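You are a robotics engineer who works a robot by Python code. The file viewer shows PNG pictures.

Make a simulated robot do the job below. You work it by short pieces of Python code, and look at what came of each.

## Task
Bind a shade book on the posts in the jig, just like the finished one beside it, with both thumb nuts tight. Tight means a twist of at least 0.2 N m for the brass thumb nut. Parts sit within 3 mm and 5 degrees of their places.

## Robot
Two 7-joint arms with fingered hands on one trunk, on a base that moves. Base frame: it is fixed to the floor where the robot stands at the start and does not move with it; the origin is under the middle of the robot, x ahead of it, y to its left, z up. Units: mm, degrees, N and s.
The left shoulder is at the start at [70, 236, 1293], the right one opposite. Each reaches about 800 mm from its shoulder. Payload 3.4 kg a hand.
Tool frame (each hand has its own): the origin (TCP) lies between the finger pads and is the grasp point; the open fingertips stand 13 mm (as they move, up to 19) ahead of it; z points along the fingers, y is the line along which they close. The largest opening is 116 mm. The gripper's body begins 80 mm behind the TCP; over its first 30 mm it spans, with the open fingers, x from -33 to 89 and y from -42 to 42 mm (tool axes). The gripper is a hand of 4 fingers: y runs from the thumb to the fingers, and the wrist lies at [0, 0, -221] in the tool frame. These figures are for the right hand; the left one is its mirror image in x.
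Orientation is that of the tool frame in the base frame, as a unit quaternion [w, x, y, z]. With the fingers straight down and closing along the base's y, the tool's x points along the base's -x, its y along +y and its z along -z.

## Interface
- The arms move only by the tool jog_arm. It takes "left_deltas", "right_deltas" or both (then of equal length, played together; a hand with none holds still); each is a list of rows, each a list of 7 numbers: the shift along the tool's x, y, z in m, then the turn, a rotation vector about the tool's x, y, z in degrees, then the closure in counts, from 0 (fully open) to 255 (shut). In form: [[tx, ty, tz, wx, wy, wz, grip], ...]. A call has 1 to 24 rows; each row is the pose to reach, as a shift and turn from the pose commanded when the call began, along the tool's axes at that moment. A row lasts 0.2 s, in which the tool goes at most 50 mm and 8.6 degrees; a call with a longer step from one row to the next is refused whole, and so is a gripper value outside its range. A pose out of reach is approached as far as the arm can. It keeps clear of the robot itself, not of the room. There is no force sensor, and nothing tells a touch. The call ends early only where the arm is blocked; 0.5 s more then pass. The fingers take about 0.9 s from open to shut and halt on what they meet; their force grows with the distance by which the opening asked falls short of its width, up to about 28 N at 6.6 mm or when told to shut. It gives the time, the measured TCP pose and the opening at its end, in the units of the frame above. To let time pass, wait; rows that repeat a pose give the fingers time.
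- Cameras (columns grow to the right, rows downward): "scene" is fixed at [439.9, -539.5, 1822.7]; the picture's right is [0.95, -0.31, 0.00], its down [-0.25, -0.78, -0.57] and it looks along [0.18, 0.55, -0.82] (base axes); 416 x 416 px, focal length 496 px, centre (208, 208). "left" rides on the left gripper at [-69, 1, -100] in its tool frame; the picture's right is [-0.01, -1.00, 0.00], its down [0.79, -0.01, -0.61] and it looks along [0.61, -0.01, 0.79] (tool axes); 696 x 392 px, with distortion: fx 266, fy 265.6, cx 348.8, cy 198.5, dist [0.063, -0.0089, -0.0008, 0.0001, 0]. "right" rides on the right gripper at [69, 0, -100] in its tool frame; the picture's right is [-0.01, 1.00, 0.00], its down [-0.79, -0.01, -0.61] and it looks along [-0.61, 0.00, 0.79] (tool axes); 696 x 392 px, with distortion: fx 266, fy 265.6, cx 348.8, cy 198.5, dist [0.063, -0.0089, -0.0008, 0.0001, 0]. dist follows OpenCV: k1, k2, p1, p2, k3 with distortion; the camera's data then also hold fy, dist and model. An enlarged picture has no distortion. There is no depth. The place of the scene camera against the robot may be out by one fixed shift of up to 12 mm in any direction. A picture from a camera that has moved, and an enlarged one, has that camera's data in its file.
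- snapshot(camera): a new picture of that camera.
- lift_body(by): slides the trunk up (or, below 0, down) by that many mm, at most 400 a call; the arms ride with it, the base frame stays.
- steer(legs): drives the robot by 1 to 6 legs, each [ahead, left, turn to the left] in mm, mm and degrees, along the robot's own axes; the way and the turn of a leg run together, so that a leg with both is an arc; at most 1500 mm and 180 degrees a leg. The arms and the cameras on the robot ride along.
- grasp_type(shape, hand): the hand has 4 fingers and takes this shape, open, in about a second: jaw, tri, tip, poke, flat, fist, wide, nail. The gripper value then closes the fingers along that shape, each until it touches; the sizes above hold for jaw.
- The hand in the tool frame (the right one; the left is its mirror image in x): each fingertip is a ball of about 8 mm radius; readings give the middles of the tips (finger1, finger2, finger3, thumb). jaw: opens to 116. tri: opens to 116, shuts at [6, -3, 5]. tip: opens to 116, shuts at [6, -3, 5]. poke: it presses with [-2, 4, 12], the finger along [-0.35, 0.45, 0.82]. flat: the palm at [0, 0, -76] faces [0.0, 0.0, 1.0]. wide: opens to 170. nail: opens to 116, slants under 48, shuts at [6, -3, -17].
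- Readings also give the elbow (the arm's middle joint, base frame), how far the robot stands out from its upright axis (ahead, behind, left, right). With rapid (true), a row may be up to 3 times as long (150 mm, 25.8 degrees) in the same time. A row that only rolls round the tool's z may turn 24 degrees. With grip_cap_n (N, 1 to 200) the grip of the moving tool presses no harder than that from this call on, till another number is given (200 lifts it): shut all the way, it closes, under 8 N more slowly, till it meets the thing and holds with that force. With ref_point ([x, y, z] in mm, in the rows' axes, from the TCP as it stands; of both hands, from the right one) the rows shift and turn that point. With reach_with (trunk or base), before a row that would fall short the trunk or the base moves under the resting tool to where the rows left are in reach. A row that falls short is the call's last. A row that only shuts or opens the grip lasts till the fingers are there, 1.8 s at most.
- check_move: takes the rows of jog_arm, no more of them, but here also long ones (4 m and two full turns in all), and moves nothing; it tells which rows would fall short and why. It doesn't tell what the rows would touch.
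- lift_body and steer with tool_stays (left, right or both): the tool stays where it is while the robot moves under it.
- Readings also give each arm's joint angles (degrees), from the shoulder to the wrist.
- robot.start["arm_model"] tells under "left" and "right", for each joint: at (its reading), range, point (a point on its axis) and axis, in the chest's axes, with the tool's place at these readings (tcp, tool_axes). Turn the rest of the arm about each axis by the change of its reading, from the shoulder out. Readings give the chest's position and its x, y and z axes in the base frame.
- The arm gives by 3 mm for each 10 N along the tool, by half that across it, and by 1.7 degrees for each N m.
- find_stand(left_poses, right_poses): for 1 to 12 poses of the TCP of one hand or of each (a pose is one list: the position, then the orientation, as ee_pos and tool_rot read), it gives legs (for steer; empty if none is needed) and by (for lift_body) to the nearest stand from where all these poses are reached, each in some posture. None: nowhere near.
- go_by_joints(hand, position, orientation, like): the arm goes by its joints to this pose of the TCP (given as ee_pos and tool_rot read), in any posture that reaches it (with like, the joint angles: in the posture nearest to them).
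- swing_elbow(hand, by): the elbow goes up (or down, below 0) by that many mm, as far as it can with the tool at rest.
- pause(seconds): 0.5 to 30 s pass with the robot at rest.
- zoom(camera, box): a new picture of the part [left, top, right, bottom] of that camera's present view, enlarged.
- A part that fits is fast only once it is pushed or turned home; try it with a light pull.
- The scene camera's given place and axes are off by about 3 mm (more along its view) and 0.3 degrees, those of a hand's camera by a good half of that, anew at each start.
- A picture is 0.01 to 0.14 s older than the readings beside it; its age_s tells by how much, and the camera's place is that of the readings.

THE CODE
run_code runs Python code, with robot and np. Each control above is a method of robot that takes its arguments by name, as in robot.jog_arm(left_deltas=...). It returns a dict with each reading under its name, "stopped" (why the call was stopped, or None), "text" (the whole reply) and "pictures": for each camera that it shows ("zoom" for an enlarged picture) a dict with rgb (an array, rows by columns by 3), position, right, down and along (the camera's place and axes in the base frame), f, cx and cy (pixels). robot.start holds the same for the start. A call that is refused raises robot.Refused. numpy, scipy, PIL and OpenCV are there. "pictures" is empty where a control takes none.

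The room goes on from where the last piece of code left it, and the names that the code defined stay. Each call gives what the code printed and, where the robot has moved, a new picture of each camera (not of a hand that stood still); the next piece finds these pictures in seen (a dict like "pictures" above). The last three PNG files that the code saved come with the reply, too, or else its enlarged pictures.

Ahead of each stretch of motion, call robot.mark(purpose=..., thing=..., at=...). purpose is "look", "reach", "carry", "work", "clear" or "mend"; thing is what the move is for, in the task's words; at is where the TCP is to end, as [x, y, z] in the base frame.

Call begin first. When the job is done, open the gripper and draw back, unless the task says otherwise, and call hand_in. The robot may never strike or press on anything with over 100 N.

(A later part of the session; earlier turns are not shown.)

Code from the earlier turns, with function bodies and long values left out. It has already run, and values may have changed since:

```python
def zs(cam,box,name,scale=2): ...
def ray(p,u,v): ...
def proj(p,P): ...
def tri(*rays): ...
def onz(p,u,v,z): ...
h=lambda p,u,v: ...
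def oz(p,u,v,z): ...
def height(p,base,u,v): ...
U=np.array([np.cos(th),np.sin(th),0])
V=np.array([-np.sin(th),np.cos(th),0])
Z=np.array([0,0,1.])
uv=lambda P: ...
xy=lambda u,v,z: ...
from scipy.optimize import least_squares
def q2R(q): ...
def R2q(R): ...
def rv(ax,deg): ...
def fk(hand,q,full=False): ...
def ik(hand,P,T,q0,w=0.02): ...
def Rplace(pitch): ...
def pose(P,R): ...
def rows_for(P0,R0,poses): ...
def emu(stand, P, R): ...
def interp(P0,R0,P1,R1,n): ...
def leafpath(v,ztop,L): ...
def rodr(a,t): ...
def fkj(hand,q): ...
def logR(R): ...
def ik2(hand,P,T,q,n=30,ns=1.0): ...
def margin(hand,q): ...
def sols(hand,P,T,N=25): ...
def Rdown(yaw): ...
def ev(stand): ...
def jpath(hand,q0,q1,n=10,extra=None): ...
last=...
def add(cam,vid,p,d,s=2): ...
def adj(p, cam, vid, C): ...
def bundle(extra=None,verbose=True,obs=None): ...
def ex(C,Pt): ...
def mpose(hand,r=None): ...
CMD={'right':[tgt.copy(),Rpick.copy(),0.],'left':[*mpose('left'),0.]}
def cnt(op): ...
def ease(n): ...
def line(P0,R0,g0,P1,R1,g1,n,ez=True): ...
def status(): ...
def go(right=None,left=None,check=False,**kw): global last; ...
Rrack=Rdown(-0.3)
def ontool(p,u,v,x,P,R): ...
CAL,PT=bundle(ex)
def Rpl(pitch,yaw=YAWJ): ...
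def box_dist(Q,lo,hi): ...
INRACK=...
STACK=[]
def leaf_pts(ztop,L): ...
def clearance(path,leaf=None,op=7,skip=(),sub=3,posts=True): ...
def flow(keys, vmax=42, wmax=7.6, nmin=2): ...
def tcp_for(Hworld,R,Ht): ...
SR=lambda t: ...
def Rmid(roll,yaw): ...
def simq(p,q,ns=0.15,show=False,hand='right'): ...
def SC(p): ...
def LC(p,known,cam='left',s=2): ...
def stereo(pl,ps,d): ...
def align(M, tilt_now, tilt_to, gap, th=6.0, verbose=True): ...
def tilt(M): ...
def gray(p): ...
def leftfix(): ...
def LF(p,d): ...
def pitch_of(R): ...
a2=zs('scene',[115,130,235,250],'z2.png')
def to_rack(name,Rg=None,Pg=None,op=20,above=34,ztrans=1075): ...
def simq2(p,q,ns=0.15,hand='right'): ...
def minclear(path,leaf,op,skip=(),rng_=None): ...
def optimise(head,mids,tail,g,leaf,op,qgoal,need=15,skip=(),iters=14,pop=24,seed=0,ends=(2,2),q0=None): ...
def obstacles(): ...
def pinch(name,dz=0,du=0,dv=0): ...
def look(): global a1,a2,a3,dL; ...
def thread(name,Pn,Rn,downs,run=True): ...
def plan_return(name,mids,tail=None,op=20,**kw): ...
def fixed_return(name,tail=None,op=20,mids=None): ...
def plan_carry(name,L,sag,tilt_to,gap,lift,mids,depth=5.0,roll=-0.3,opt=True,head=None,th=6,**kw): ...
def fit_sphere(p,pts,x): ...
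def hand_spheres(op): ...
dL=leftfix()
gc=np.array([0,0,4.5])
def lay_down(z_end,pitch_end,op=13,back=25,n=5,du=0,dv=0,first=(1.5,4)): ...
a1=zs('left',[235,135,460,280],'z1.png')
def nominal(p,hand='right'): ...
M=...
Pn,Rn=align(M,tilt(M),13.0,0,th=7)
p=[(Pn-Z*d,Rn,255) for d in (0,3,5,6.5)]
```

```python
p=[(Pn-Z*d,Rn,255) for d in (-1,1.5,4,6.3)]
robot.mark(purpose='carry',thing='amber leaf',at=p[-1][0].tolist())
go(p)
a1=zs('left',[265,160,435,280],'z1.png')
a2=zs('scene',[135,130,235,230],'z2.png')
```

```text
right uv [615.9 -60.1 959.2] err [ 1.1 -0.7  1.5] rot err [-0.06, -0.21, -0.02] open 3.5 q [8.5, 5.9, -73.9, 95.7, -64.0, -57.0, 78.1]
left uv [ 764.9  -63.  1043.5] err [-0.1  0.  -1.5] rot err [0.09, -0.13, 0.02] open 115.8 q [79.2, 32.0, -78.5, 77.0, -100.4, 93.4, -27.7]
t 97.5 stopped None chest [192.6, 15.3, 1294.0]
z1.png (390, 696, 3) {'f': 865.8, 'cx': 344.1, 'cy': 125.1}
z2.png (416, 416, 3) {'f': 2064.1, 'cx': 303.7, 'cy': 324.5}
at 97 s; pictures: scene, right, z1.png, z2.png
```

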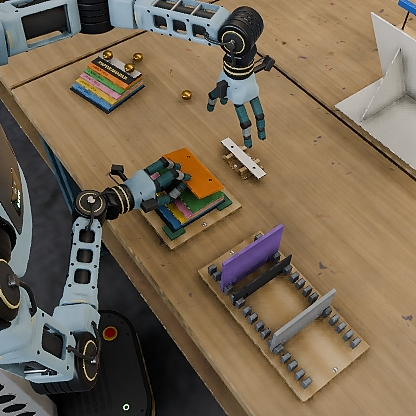

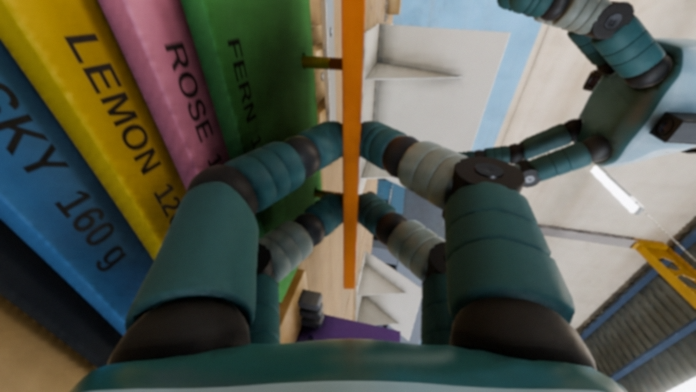

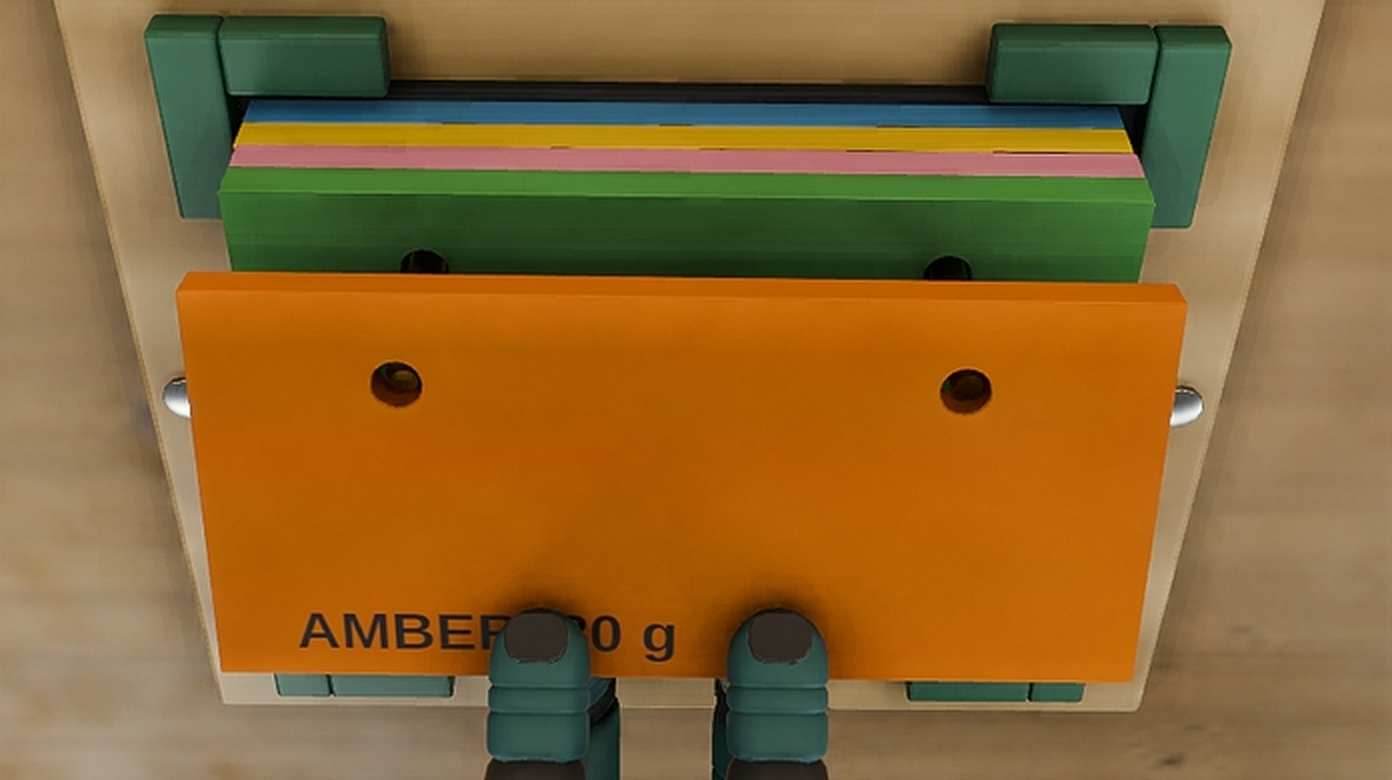

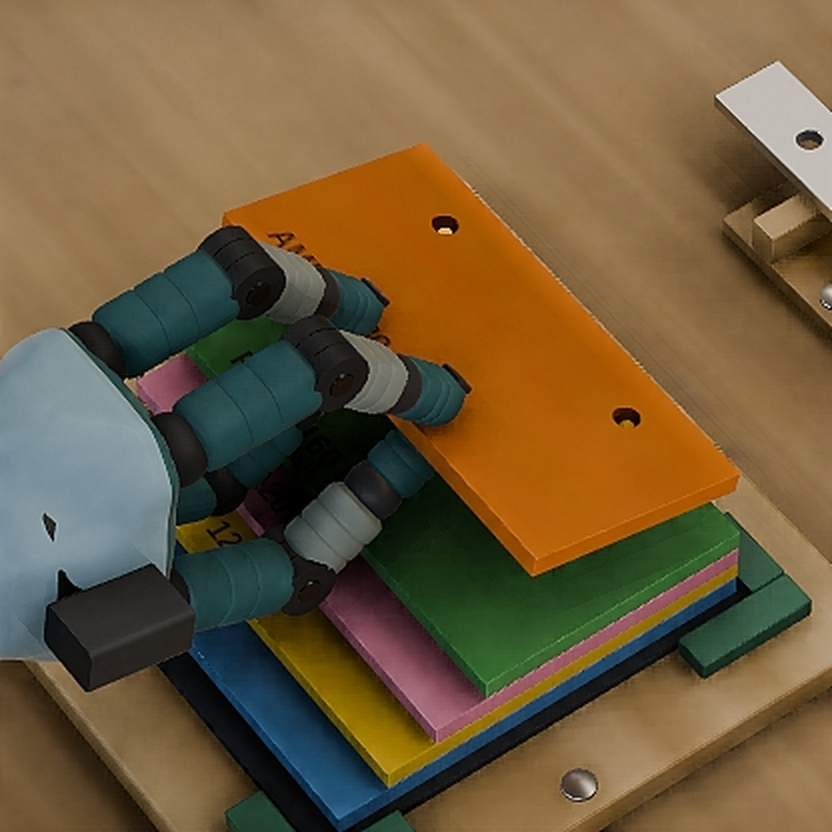

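```python
p=lay_down(937,35,du=-1.5,dv=-0.3,back=25,first=(0.5,5),n=4)
robot.mark(purpose='carry',thing='amber leaf',at=p[4][0].tolist())
go(p[:5]);prest=p[5:]
a1=zs('left',[235,135,460,280],'z1.png')
```

```text
ball from [614.8 -59.6 943.5]
clear [((2.2, 0.3), ('hand', 'st3')), ((4.7, 0.3), ('hand', 'st2')), ((8.2, 0.3), ('hand', 'st1')), ((15.1, 0.3), ('hand', 'st0')), ((21.5, 0.3), ('hand', 'board')), ((25.4, 4.0), ('hand', 'postA')), ((26.2, 0.3), ('hand', 'jig')), ((28.3, 0.3), ('hand', 'blkL')), ((29.3, 4.0), ('hand', 'postB'))]
right uv [618.2 -59.3 952.1] err [0.5 0.7 1.1] rot err [0.18, 0.04, 0.14] open 10.5 q [9.5, 0.3, -66.2, 102.2, -32.9, -69.2, 52.0]
left uv [ 764.9  -62.7 1043.5] err [-0.1  0.3 -1.5] rot err [-0.02, -0.11, 0.02] open 115.8 q [79.3, 32.0, -78.5, 77.1, -100.4, 93.4, -27.7]
t 99.1 stopped None chest [192.7, 15.6, 1293.7]
z1.png (390, 696, 3) {'f': 716.9, 'cx': 351.3, 'cy': 170.5}
at 99 s; pictures: scene, right, z1.png
```

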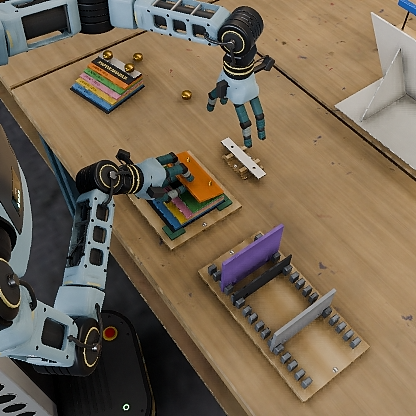

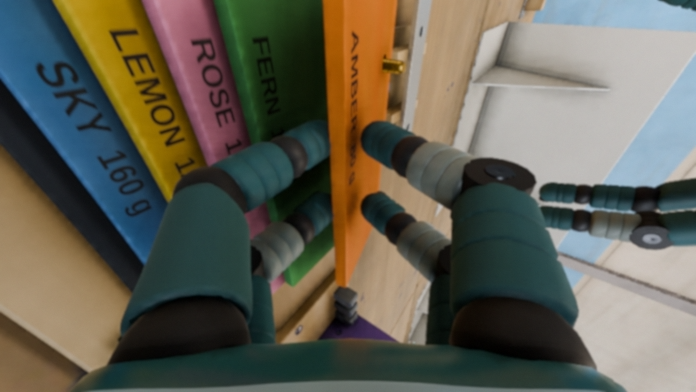

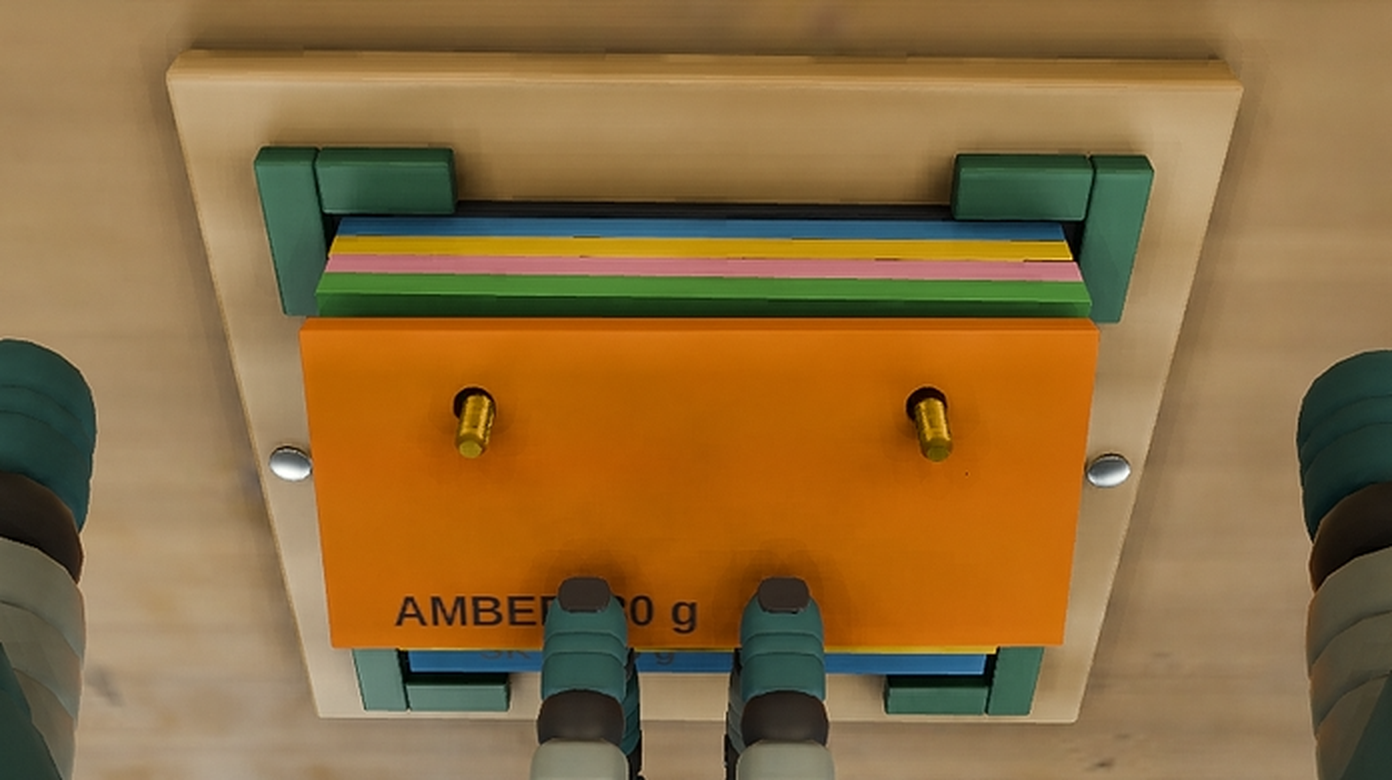

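```python
STACK.append((67,926.1,933.1))
robot.mark(purpose='clear',thing='amber leaf',at=prest[-1][0].tolist())
go(prest)
a1=zs('left',[235,135,460,280],'z1.png')
INRACK['plum']=(-310.4,1010,7);INRACK['slate']=(-461.9,978,7)
_hs=hand_spheres
def hand_spheres(op):
    c,r=_hs(op);c=c.copy();m=(c[:,1]>25)&(c[:,2]>-60)&(abs(c[:,0])==19);c[m,1]+=2*(c[m,1]-25)/17;return c,r
opf=15
for ps in (22,25,28):
    Rk=rv(U,ps)@Rrack
    Pk=xy(610.0,-348.3+2+8+2.3,946-4.5)-Rk@np.array([0,(opf/2+7.5),4.5]);print(ps,uv(Pk),uv(Pk+Rk@np.array([0,-(opf/2+7.5),4.5])))
    clearance(line(Pk+Z*30,Rk,0,Pk,Rk,0,6),op=opf)
```

```text
right uv [592.9 -60.1 952.3] err [ 0.2 -0.2  1.3] rot err [0.12, 0.12, 0.11] open 12.7 q [6.5, 2.4, -67.9, 106.2, -35.3, -70.7, 52.7]
left uv [ 764.8  -62.7 1043.6] err [-0.2  0.3 -1.4] rot err [-0.02, -0.11, 0.02] open 115.8 q [79.2, 32.0, -78.5, 77.0, -100.4, 93.4, -27.8]
t 100.7 stopped None chest [192.3, 15.4, 1293.7]
z1.png (390, 696, 3) {'f': 716.9, 'cx': 351.3, 'cy': 170.5}
22 [ 609.9 -351.6  940.1] [ 609.8 -363.8  930.3]
clear [((0.8, 1.7), ('hand', 'plum')), ((1.9, 3.7), ('hand', 'cover')), ((27.9, 5.0), ('hand', 'rackbase'))]
25 [ 609.9 -351.5  939.2] [ 609.8 -363.2  928.8]
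clear [((1.9, 3.7), ('hand', 'cover')), ((3.5, 1.7), ('hand', 'plum')), ((26.5, 5.0), ('hand', 'rackbase'))]
28 [ 609.9 -351.4  938.4] [ 609.8 -362.5  927.4]
clear [((1.9, 3.7), ('hand', 'cover')), ((6.2, 2.0), ('hand', 'plum')), ((25.1, 5.0), ('hand', 'rackbase'))]
at 101 s; pictures: scene, right, z1.png
```

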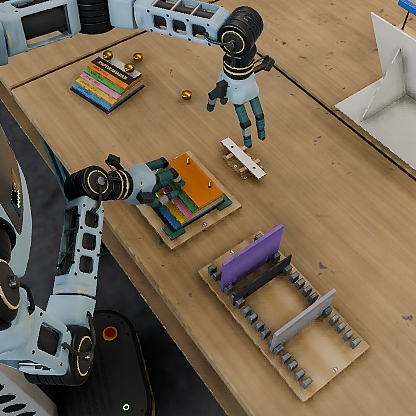

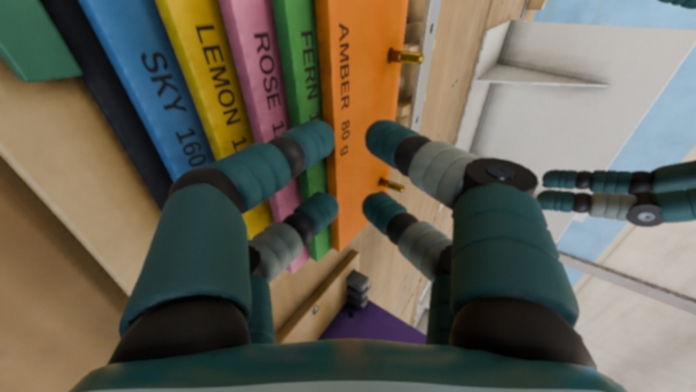

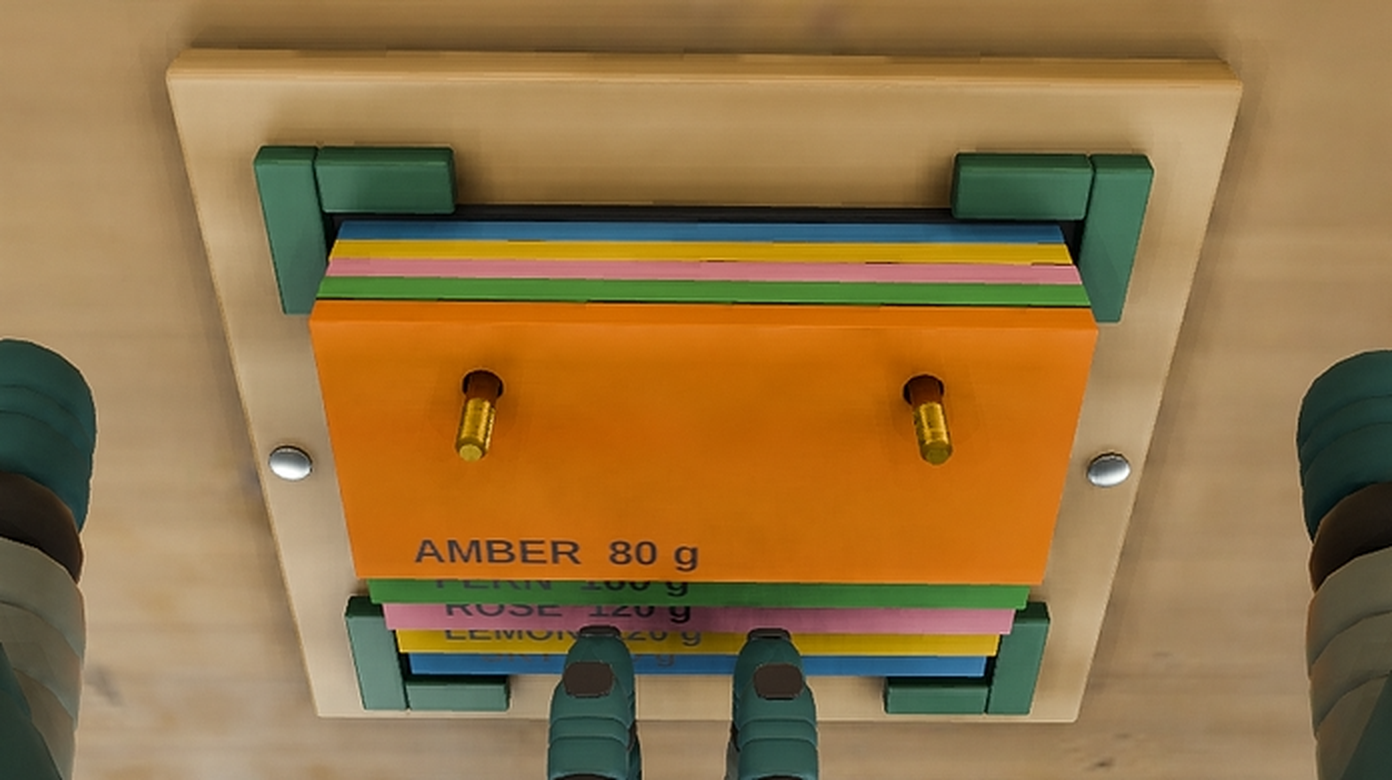

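```python
dL=leftfix()
a1=zs('left',[265,160,435,280],'z1.png')
a2=zs('scene',[165,145,235,215],'z2.png')
```

```text
left fix 12 [0.51, 0.49, 0.66, 0.05, -0.04, -0.13] rms px 0.19
z1.png (390, 696, 3) {'f': 865.8, 'cx': 344.1, 'cy': 125.1}
z2.png (416, 416, 3) {'f': 2948.8, 'cx': 255.5, 'cy': 374.4}
at 101 s; pictures: z1.png, z2.png
```

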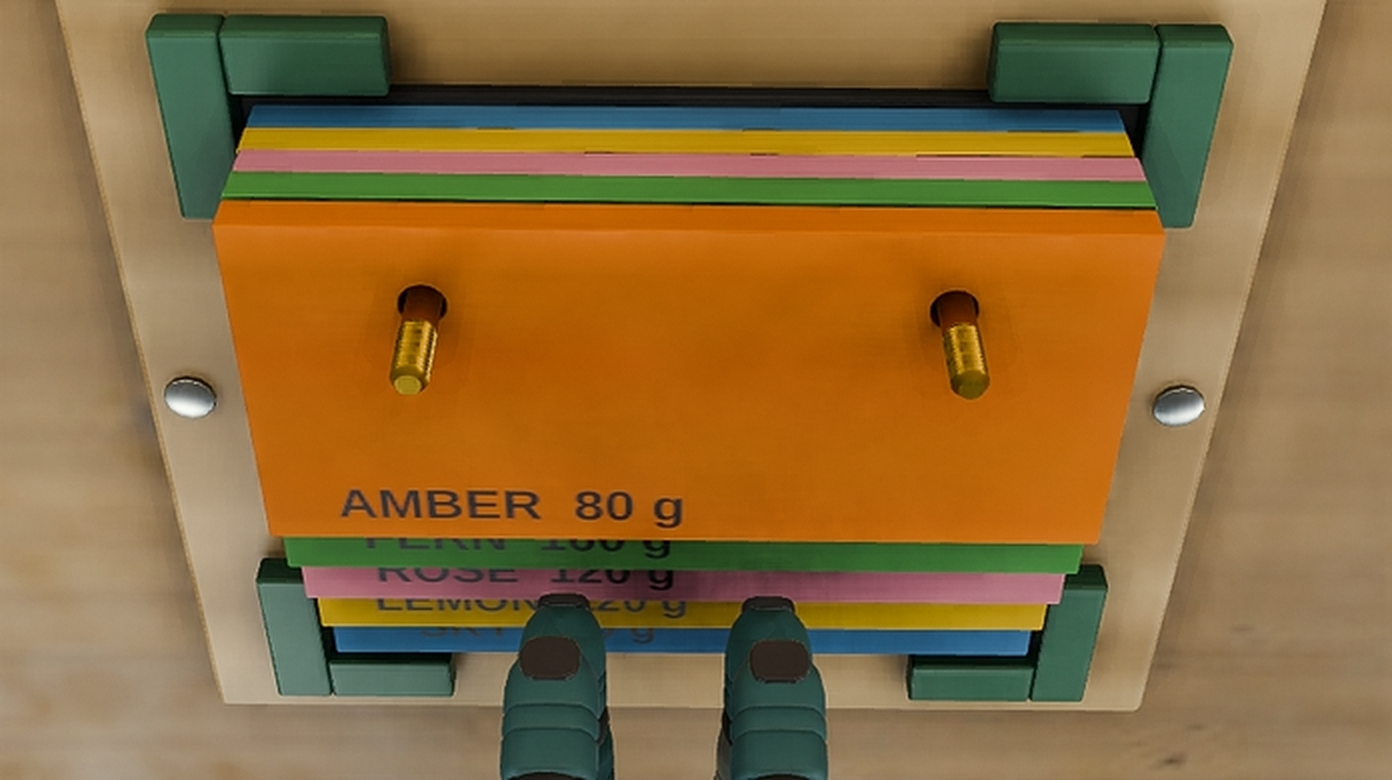

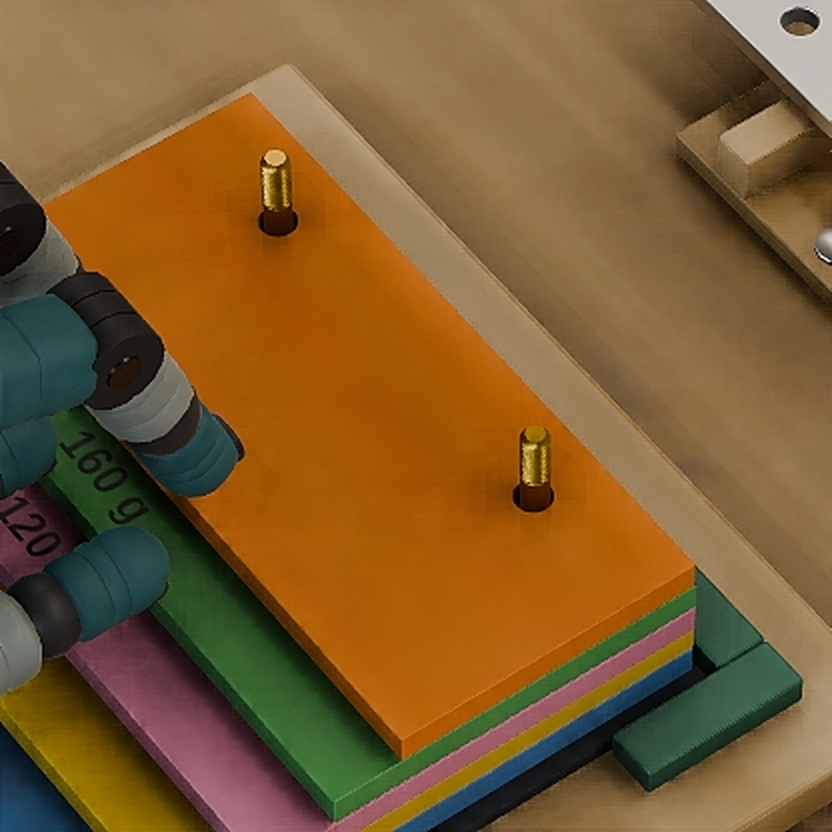

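```python
M=stereo(LF(a1,dL),SC(a2),{'A':((407.5,384.5),(275.5,158.5)),'B':((970,388.5),(536,435)),'FL':((214,225),(251,92)),'FR':((1166,234),(695,566)),'NR':((1101,542),(401,741))})
PT['A'],PT['B']=M['A'],M['B'];PM=(M['A']+M['B'])/2
Rk=rv(U,26)@Rrack
Pk=xy(610.0,-348.3+2+8+2.3,946-4.5)-Rk@np.array([0,(opf/2+7.5),4.5])
tail=[(Pk+Z*70-V*22,rv(U,27)@Rrack,cnt(opf)),(Pk+Z*26-V*3,Rk,cnt(opf))]
p,xr,ok=plan_return('cover',[[585,-112,1003,80,65],[575,-165,1040,81,38],[596,-290,1075,48,8]],tail=tail,op=opf,need=18)
```

```text
A [660.7 -21.9 952. ] [0.0, 0.0] tool [38.3 38.7 55.6]
B [ 660.6 -105.6  951.8] [0.1, 0.1] tool [-45.4  38.7  55.6]
FL [675.8   8.7 933.1] [0.1, 0.1] tool [68.9 31.8 78.8]
FR [ 675.  -136.3  932.6] [0.1, 0.1] tool [-76.1  31.3  78.4]
NR [ 607.4 -136.4  933. ] [0.4, 0.4] tool [-76.3  -7.2  22.9]
cost 88.5 [[602.0, -127.0, 998.0, 80.0, 69.0], [593.0, -206.0, 1073.0, 85.0, 30.0], [593.0, -320.0, 1065.0, 56.0, 10.0]]
clear [((4.0, 0.3), ('hand', 'st3')), ((8.9, 20.0), ('hand', 'plum')), ((9.4, 20.0), ('hand', 'cover')), ((9.9, 0.3), ('hand', 'st2')), ((10.7, 1.3), ('hand', 'st4')), ((16.6, 0.3), ('hand', 'st1')), ((23.4, 0.3), ('hand', 'st0')), ((29.6, 2.0), ('hand', 'blkR')), ((29.7, 0.3), ('hand', 'board'))]
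every row is in reach
[594.5 -67.5 955.5] [  6.6   6.3 -68.5 107.7 -37.1 -66.   54.8] 0.0 [ 216.8 -309.3 1023.4]
[597.5 -81.7 964.5] [  7.2  13.2 -68.8 110.7 -40.1 -57.4  58.5] 0.0 [ 208.5 -341.3 1026.2]
[600.  -96.9 974.9] [  7.9  20.1 -68.3 113.  -43.5 -47.9  63. ] 0.0 [ 200.8 -372.8 1033.1]
[ 601.6 -114.   987.5] [  8.9  27.2 -66.6 115.1 -46.2 -37.4  68. ] 0.0 [ 194.  -404.9 1044.6]
[ 601.9 -132.7 1002.8] [ 11.3  34.9 -64.2 117.5 -44.5 -26.3  71.4] 0.0 [ 191.1 -439.4 1063. ]
[ 600.3 -147.9 1021. ] [ 15.2  41.9 -62.7 119.2 -40.  -15.5  73.5] 0.0 [ 193.1 -470.3 1085.9]
[ 597.9 -161.4 1039.6] [ 19.8  47.7 -61.6 119.3 -35.9  -4.2  75.8] 0.0 [ 196.6 -494.2 1109.2]
[ 595.4 -175.5 1056.8] [ 24.5  51.9 -60.6 117.4 -32.8   8.1  78.1] 0.0 [ 200.9 -510.9 1129.7]
[ 593.4 -192.4 1069.9] [ 29.1  54.3 -59.6 113.2 -30.6  21.5  80.2] 0.0 [ 207. -521. 1145.]
[ 592.8 -218.  1073.1] [ 34.3  55.2 -59.8 106.1 -29.8  36.   82.1] 0.0 [ 216.9 -527.4 1157.7]
[ 592.8 -246.4 1072. ] [ 42.2  56.8 -63.  101.  -33.3  45.9  87.5] 0.0 [ 228.  -535.7 1177.2]
[ 592.8 -271.5 1070.4] [ 49.3  57.5 -65.9  97.1 -38.4  53.5  92.7] 0.0 [ 238.  -540.8 1193.8]
[ 592.9 -294.3 1068.4] [ 55.4  57.3 -68.2  93.8 -43.8  60.4  96.8] 0.0 [ 248.  -543.3 1207.4]
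[ 592.9 -315.  1065.7] [ 60.7  56.4 -70.3  90.7 -49.4  66.7  99.6] 0.0 [ 258.7 -543.7 1218.6]
[ 594.4 -332.8 1060.9] [ 65.2  54.7 -72.4  88.  -55.   72.  101. ] 0.0 [ 270.6 -542.2 1227.7]
[ 598.8 -348.1 1052.4] [ 69.   52.4 -74.7  85.4 -61.   75.9 101.7] 0.0 [ 284.1 -538.6 1234.9]
[ 604.3 -361.9 1039.5] [ 72.   49.8 -77.4  83.  -67.2  78.6 101.9] 0.0 [ 297.8 -533.5 1240.3]
[ 609.8 -373.3 1013. ] [ 73.3  46.8 -80.8  80.7 -73.8  78.9 101.7] 0.0 [ 310.9 -526.4 1240. ]
[ 609.9 -361.8  979. ] [ 70.8  44.9 -82.8  80.3 -76.4  74.9 102.1] 0.0 [ 315.7 -520.5 1228.5]
[ 609.9 -354.5  965. ] [ 69.6  43.8 -83.5  80.  -77.3  73.2 102.3] 0.0 [ 318.3 -517.3 1223. ]
rows 20 err 0.0 margin 25 maxstep 14 end [ 69.6  43.8 -83.5  80.  -77.3  73.2 102.3]
at 101 s; pictures: scene
```

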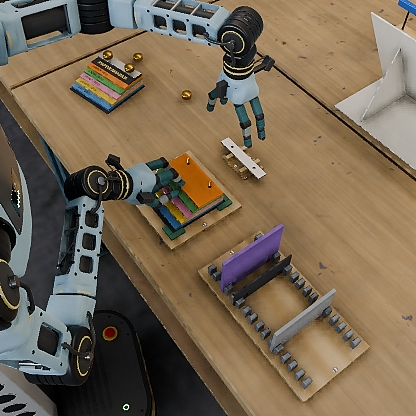

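```python
tail=[(Pk+Z*70-V*24,rv(U,27)@Rrack,cnt(opf)),(Pk+Z*24-V*3,Rk,cnt(opf))]
p,ok=fixed_return('cover',tail=tail,op=opf,mids=[[594,-122,1002,80,68],[590,-206,1071,84,30],[594,-322,1067,55,9]])
if ok:
    robot.mark(purpose='reach',thing='black cover',at=Pk.tolist())
    go(p);print(last['right_fingertips'])
    b1=zs('right',[130,0,560,330],'z1.png')
```

```text
clear [((4.5, 0.3), ('hand', 'st3')), ((8.5, 20.0), ('hand', 'cover')), ((8.7, 20.0), ('hand', 'plum')), ((10.2, 0.3), ('hand', 'st2')), ((13.0, 1.0), ('hand', 'st4')), ((16.9, 0.3), ('hand', 'st1')), ((23.7, 0.3), ('hand', 'st0')), ((29.9, 0.3), ('hand', 'board'))]
rows 20 err 0.0 margin 23 maxstep 15 end [ 72.8  43.9 -88.6  79.8 -74.3  70.9 101.6]
every row is in reach
right uv [ 610.1 -354.8  963.3] err [ 0.2 -0.4  0.3] rot err [0.23, -0.04, -0.27] open 16.4 q [73.4, 44.2, -88.7, 80.7, -74.2, 70.7, 102.2]
left uv [ 763.5  -62.2 1044.4] err [-1.5  0.8 -0.6] rot err [0.09, -0.13, 0.02] open 115.8 q [79.2, 32.2, -78.5, 77.4, -100.4, 93.5, -27.5]
t 106.0 stopped None chest [193.4, 13.9, 1293.7]
[[18.6, 15.5, 4.9], [-18.1, 15.9, 4.1], [-19.0, -16.2, 3.7], [19.1, -15.6, 4.5]]
z1.png (390, 696, 3) {'f': 321.3, 'cx': 352.1, 'cy': 232.5}
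at 106 s; pictures: scene, right, z1.png
```

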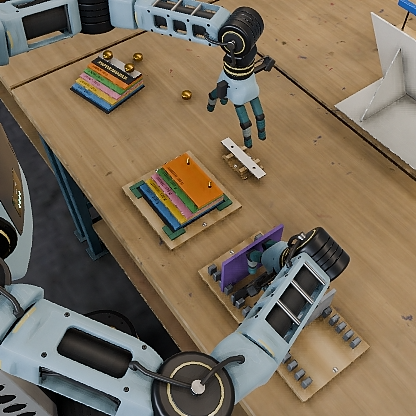

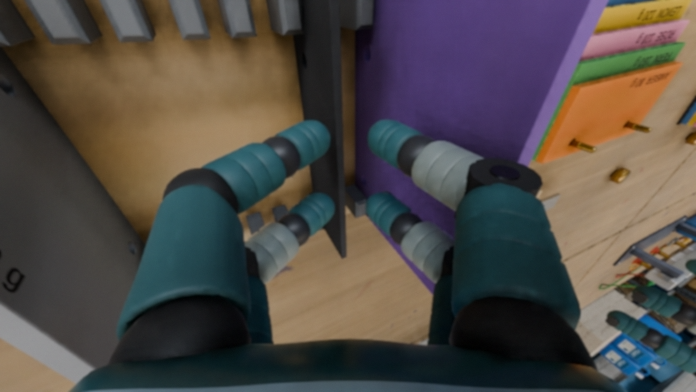

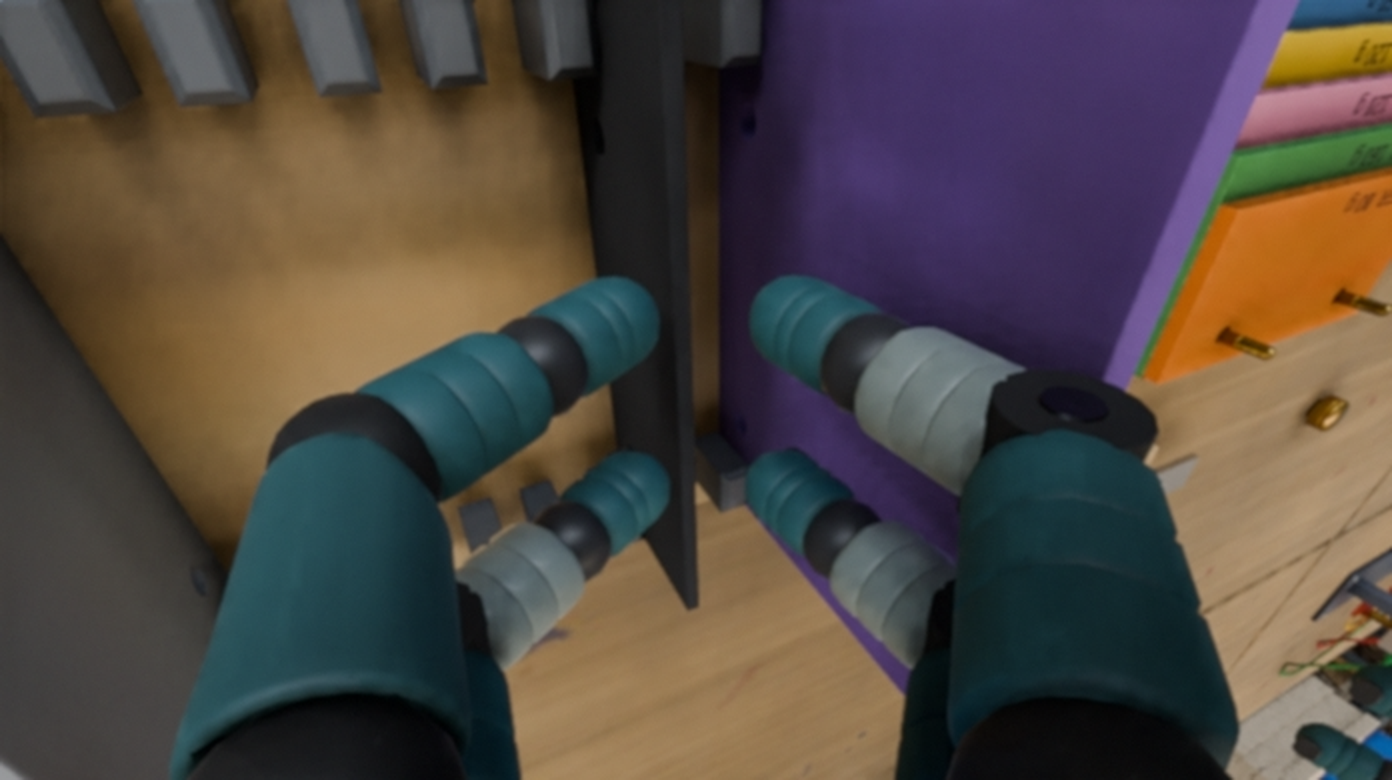

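```python
P,R=mpose('right');q_=nominal(b1)
print('cover',uv(oz(q_,692,607,946)),uv(oz(q_,670,3,946)),'plum',uv(oz(q_,1277,3,1010)),uv(oz(q_,1122,375,1010)))
print([uv(P+R@np.array(t)) for t in last['right_fingertips']],uv(Pk))
b3=zs('scene',[215,215,305,305],'z3.png')
```

```text
cover [ 678.3 -351.6  946. ] [ 543.9 -350.8  946. ] plum [ 543.7 -316.8 1010. ] [ 583.6 -316.1 1010. ]
[array([ 591.6, -338.6,  965.8]), array([ 628.3, -338.9,  966.6]), array([ 629. , -367.9,  952.8]), array([ 590.9, -366.6,  952.4])] [ 609.9 -351.5  939. ]
z3.png (416, 416, 3) {'f': 2293.5, 'cx': -32.4, 'cy': -32.4}
at 106 s; pictures: z3.png
```

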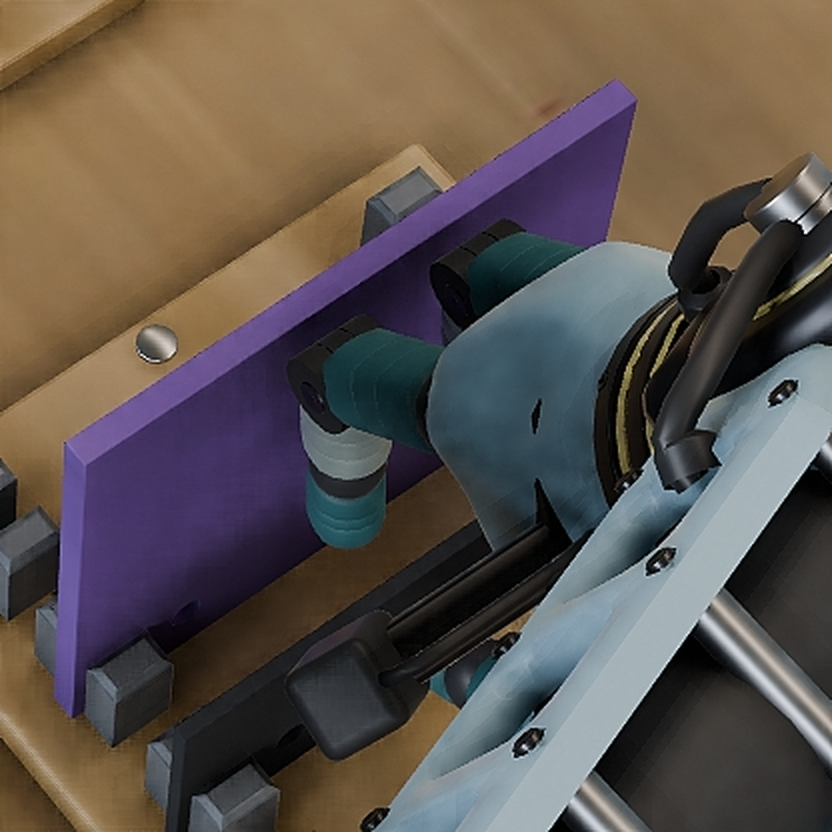

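```python
s_=SC(b3)
for nm,t in [('tip',last['right_fingertips'][0]),('hub',(29.5,44.5,-41.7)),('hub2',(-8.5,44.5,-41.7))]:
    X=P+R@np.array(t);print(nm,uv(X),proj(s_,X)*2,'per mm u,v,z',[proj(s_,X+d)*2-proj(s_,X)*2 for d in (U,V,Z)])
print('plum',uv(oz(s_,76,452,1010)),uv(oz(s_,626,89,1010)))
def f(d):
    q=dict(q_);q['position']=q_['position']+d[:3]
    return np.r_[proj(q,PT['kf'])*2-(692,607),proj(q,PT['B'])*2-(1272,353),proj(q,PT['A'])*2-(1388,311),proj(q,xy(607.4,-136.4,933))*2-(1227,207),proj(q,xy(675,-136.3,932.8))*2-(1147,373),
     (proj(q,xy(543.7,-310,1010))*2-(1277,3))@np.array([0.92,0.39]),(proj(q,xy(583,-310.2,1010))*2-(1122,375))@np.array([0.92,0.39])]
s=least_squares(f,np.zeros(3));print(uv(s.x),s.fun)
```

```text
tip [ 591.6 -338.6  965.8] [359.6 515.5] per mm u,v,z [array([ 3.7, -2.6]), array([-3.1, -3.4]), array([ 0.4, -2.3])]
hub [ 580.9 -333.1 1020.4] [320.  394.1] per mm u,v,z [array([ 3.9, -2.6]), array([-3.2, -3.6]), array([ 0.3, -2.5])]
hub2 [ 618.9 -333.4 1020.4] [468.  296.2] per mm u,v,z [array([ 3.8, -2.6]), array([-3.2, -3.5]), array([ 0.5, -2.6])]
plum [ 538.  -310.2 1010. ] [ 682.7 -310.8 1010. ]
[0.4 1.1 3.3] [ 1.3 -2.1 -1.1  0.5  0.2 -0.2 11.   2.   8.9 10.  -2.3 -5.3]
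at 106 s; pictures: none, as the robot has not moved
```

```python
Pg=Pk-V*1.5
p=line(*CMD['right'],Pg,Rk,cnt(opf),4)+[(Pg,Rk,255)]
robot.mark(purpose='reach',thing='black cover',at=Pg.tolist())
go(p,grip_cap_n=10);print(last['right_fingertips'])
b1=zs('right',[130,0,560,330],'z1.png')
b3=zs('scene',[215,215,305,305],'z3.png')
```

```text
right uv [ 611.1 -352.9  939.2] err [1.2 0.  0.2] rot err [0.23, -0.04, -0.27] open 3.1 q [71.1, 42.9, -89.4, 78.5, -74.9, 68.5, 100.6]
left uv [ 763.6  -62.5 1044.3] err [-1.4  0.5 -0.7] rot err [0.09, -0.13, 0.02] open 115.8 q [79.3, 32.2, -78.5, 77.4, -100.4, 93.5, -27.5]
t 108.4 stopped None chest [193.6, 13.6, 1293.7]
[[19.8, 7.8, 5.2], [-18.6, 8.6, 3.4], [-19.2, -8.4, 4.2], [19.0, -8.0, 3.8]]
z1.png (390, 696, 3) {'f': 321.3, 'cx': 352.1, 'cy': 232.5}
z3.png (416, 416, 3) {'f': 2293.5, 'cx': -32.4, 'cy': -32.4}
at 108 s; pictures: scene, right, z1.png, z3.png
```

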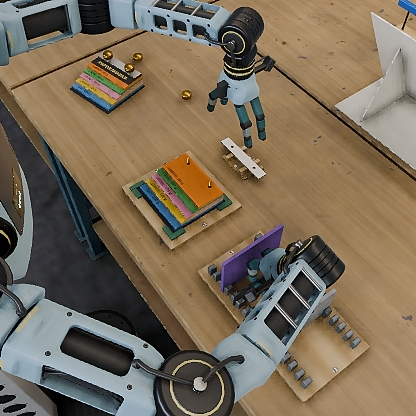

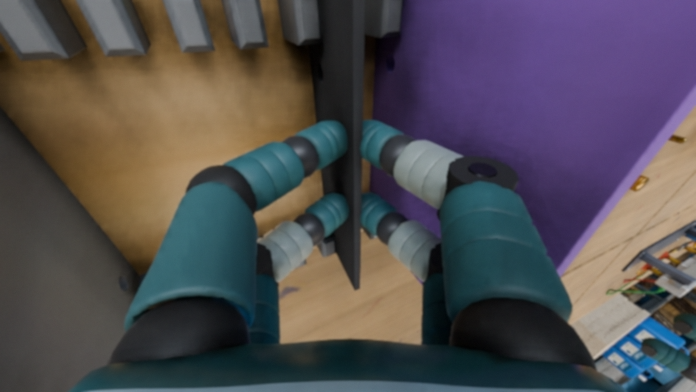

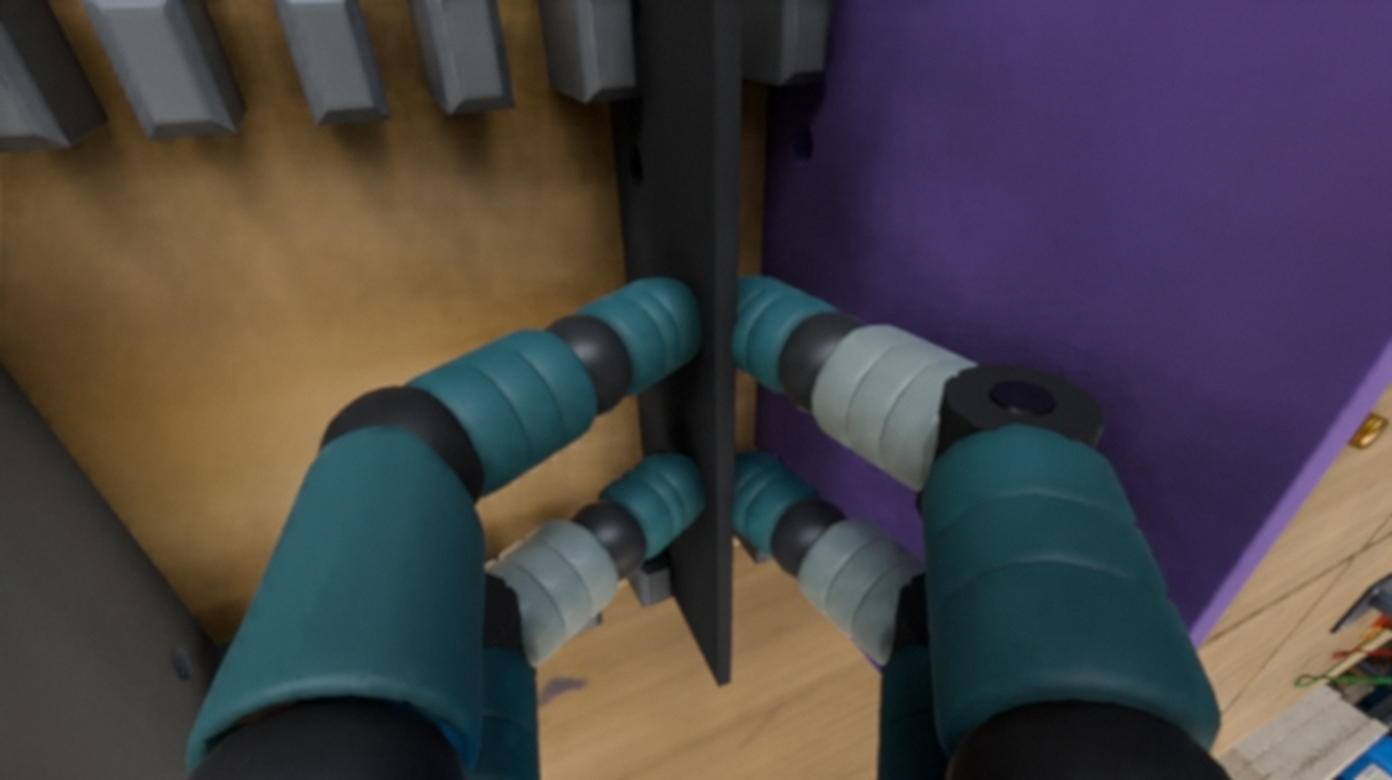

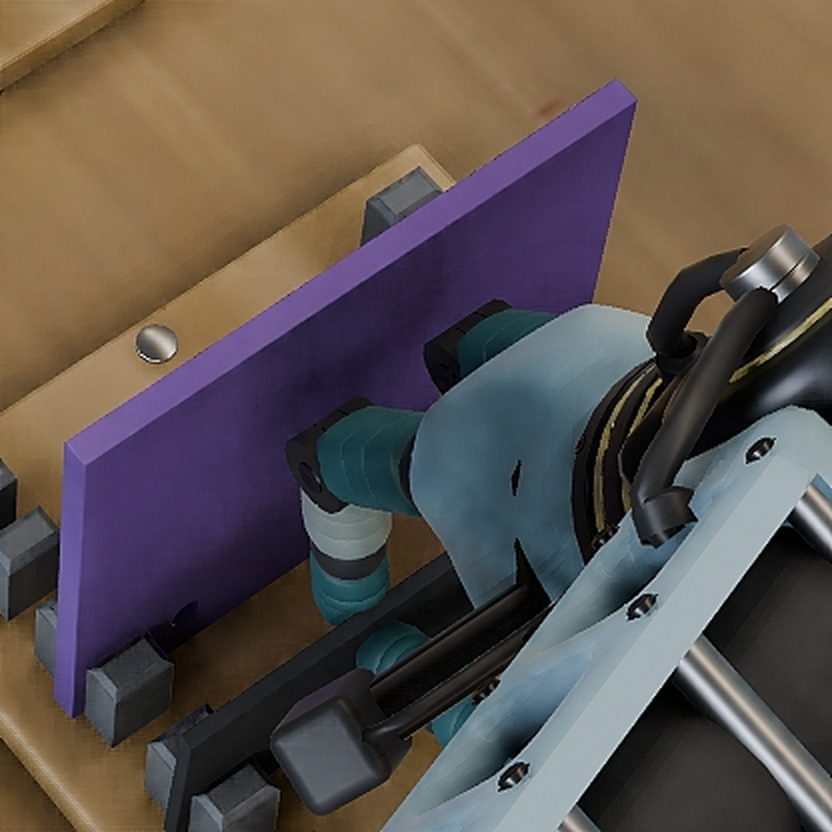

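```python
G0=CMD['right'][0]+CMD['right'][1]@gc
p=[]
for dz,dv,ps in [(5,0,25),(12,0,23.5),(22,-1,22),(38,-8,20),(62,-16,19),(84,-20,20)]:
    R=rv(U,ps)@Rrack;p.append((G0+Z*dz+V*dv-R@gc,R,255))
clearance([tuple(CMD['right'])]+p,leaf_pts(-6,51),op=2,skip=('cover','rackbase'))
robot.mark(purpose='carry',thing='black cover',at=xy(630,-62,972).tolist())
go(p);print(last['right_fingertips'])
b1=zs('right',[130,0,560,330],'z1.png')
```

```text
clear [((7.2, 3.0), ('hand', 'plum')), ((15.9, 0.3), ('leaf', 'table')), ((16.0, 0.3), ('leaf', 'plum'))]
right uv [ 608.9 -372.3 1023.5] err [-1.   0.2  0.3] rot err [-0.01, 0.24, -0.18] open 3.0 q [81.2, 46.7, -87.9, 85.8, -76.8, 78.4, 108.5]
left uv [ 763.7  -62.2 1044.3] err [-1.3  0.8 -0.7] rot err [0.09, -0.13, 0.02] open 115.8 q [79.2, 32.2, -78.5, 77.4, -100.4, 93.5, -27.6]
t 110.3 stopped None chest [193.6, 14.0, 1293.7]
[[19.4, 7.3, 3.4], [-18.7, 7.7, 3.6], [-19.2, -8.4, 4.2], [19.0, -8.0, 3.8]]
z1.png (390, 696, 3) {'f': 321.3, 'cx': 352.1, 'cy': 232.5}
at 110 s; pictures: scene, right, z1.png
```

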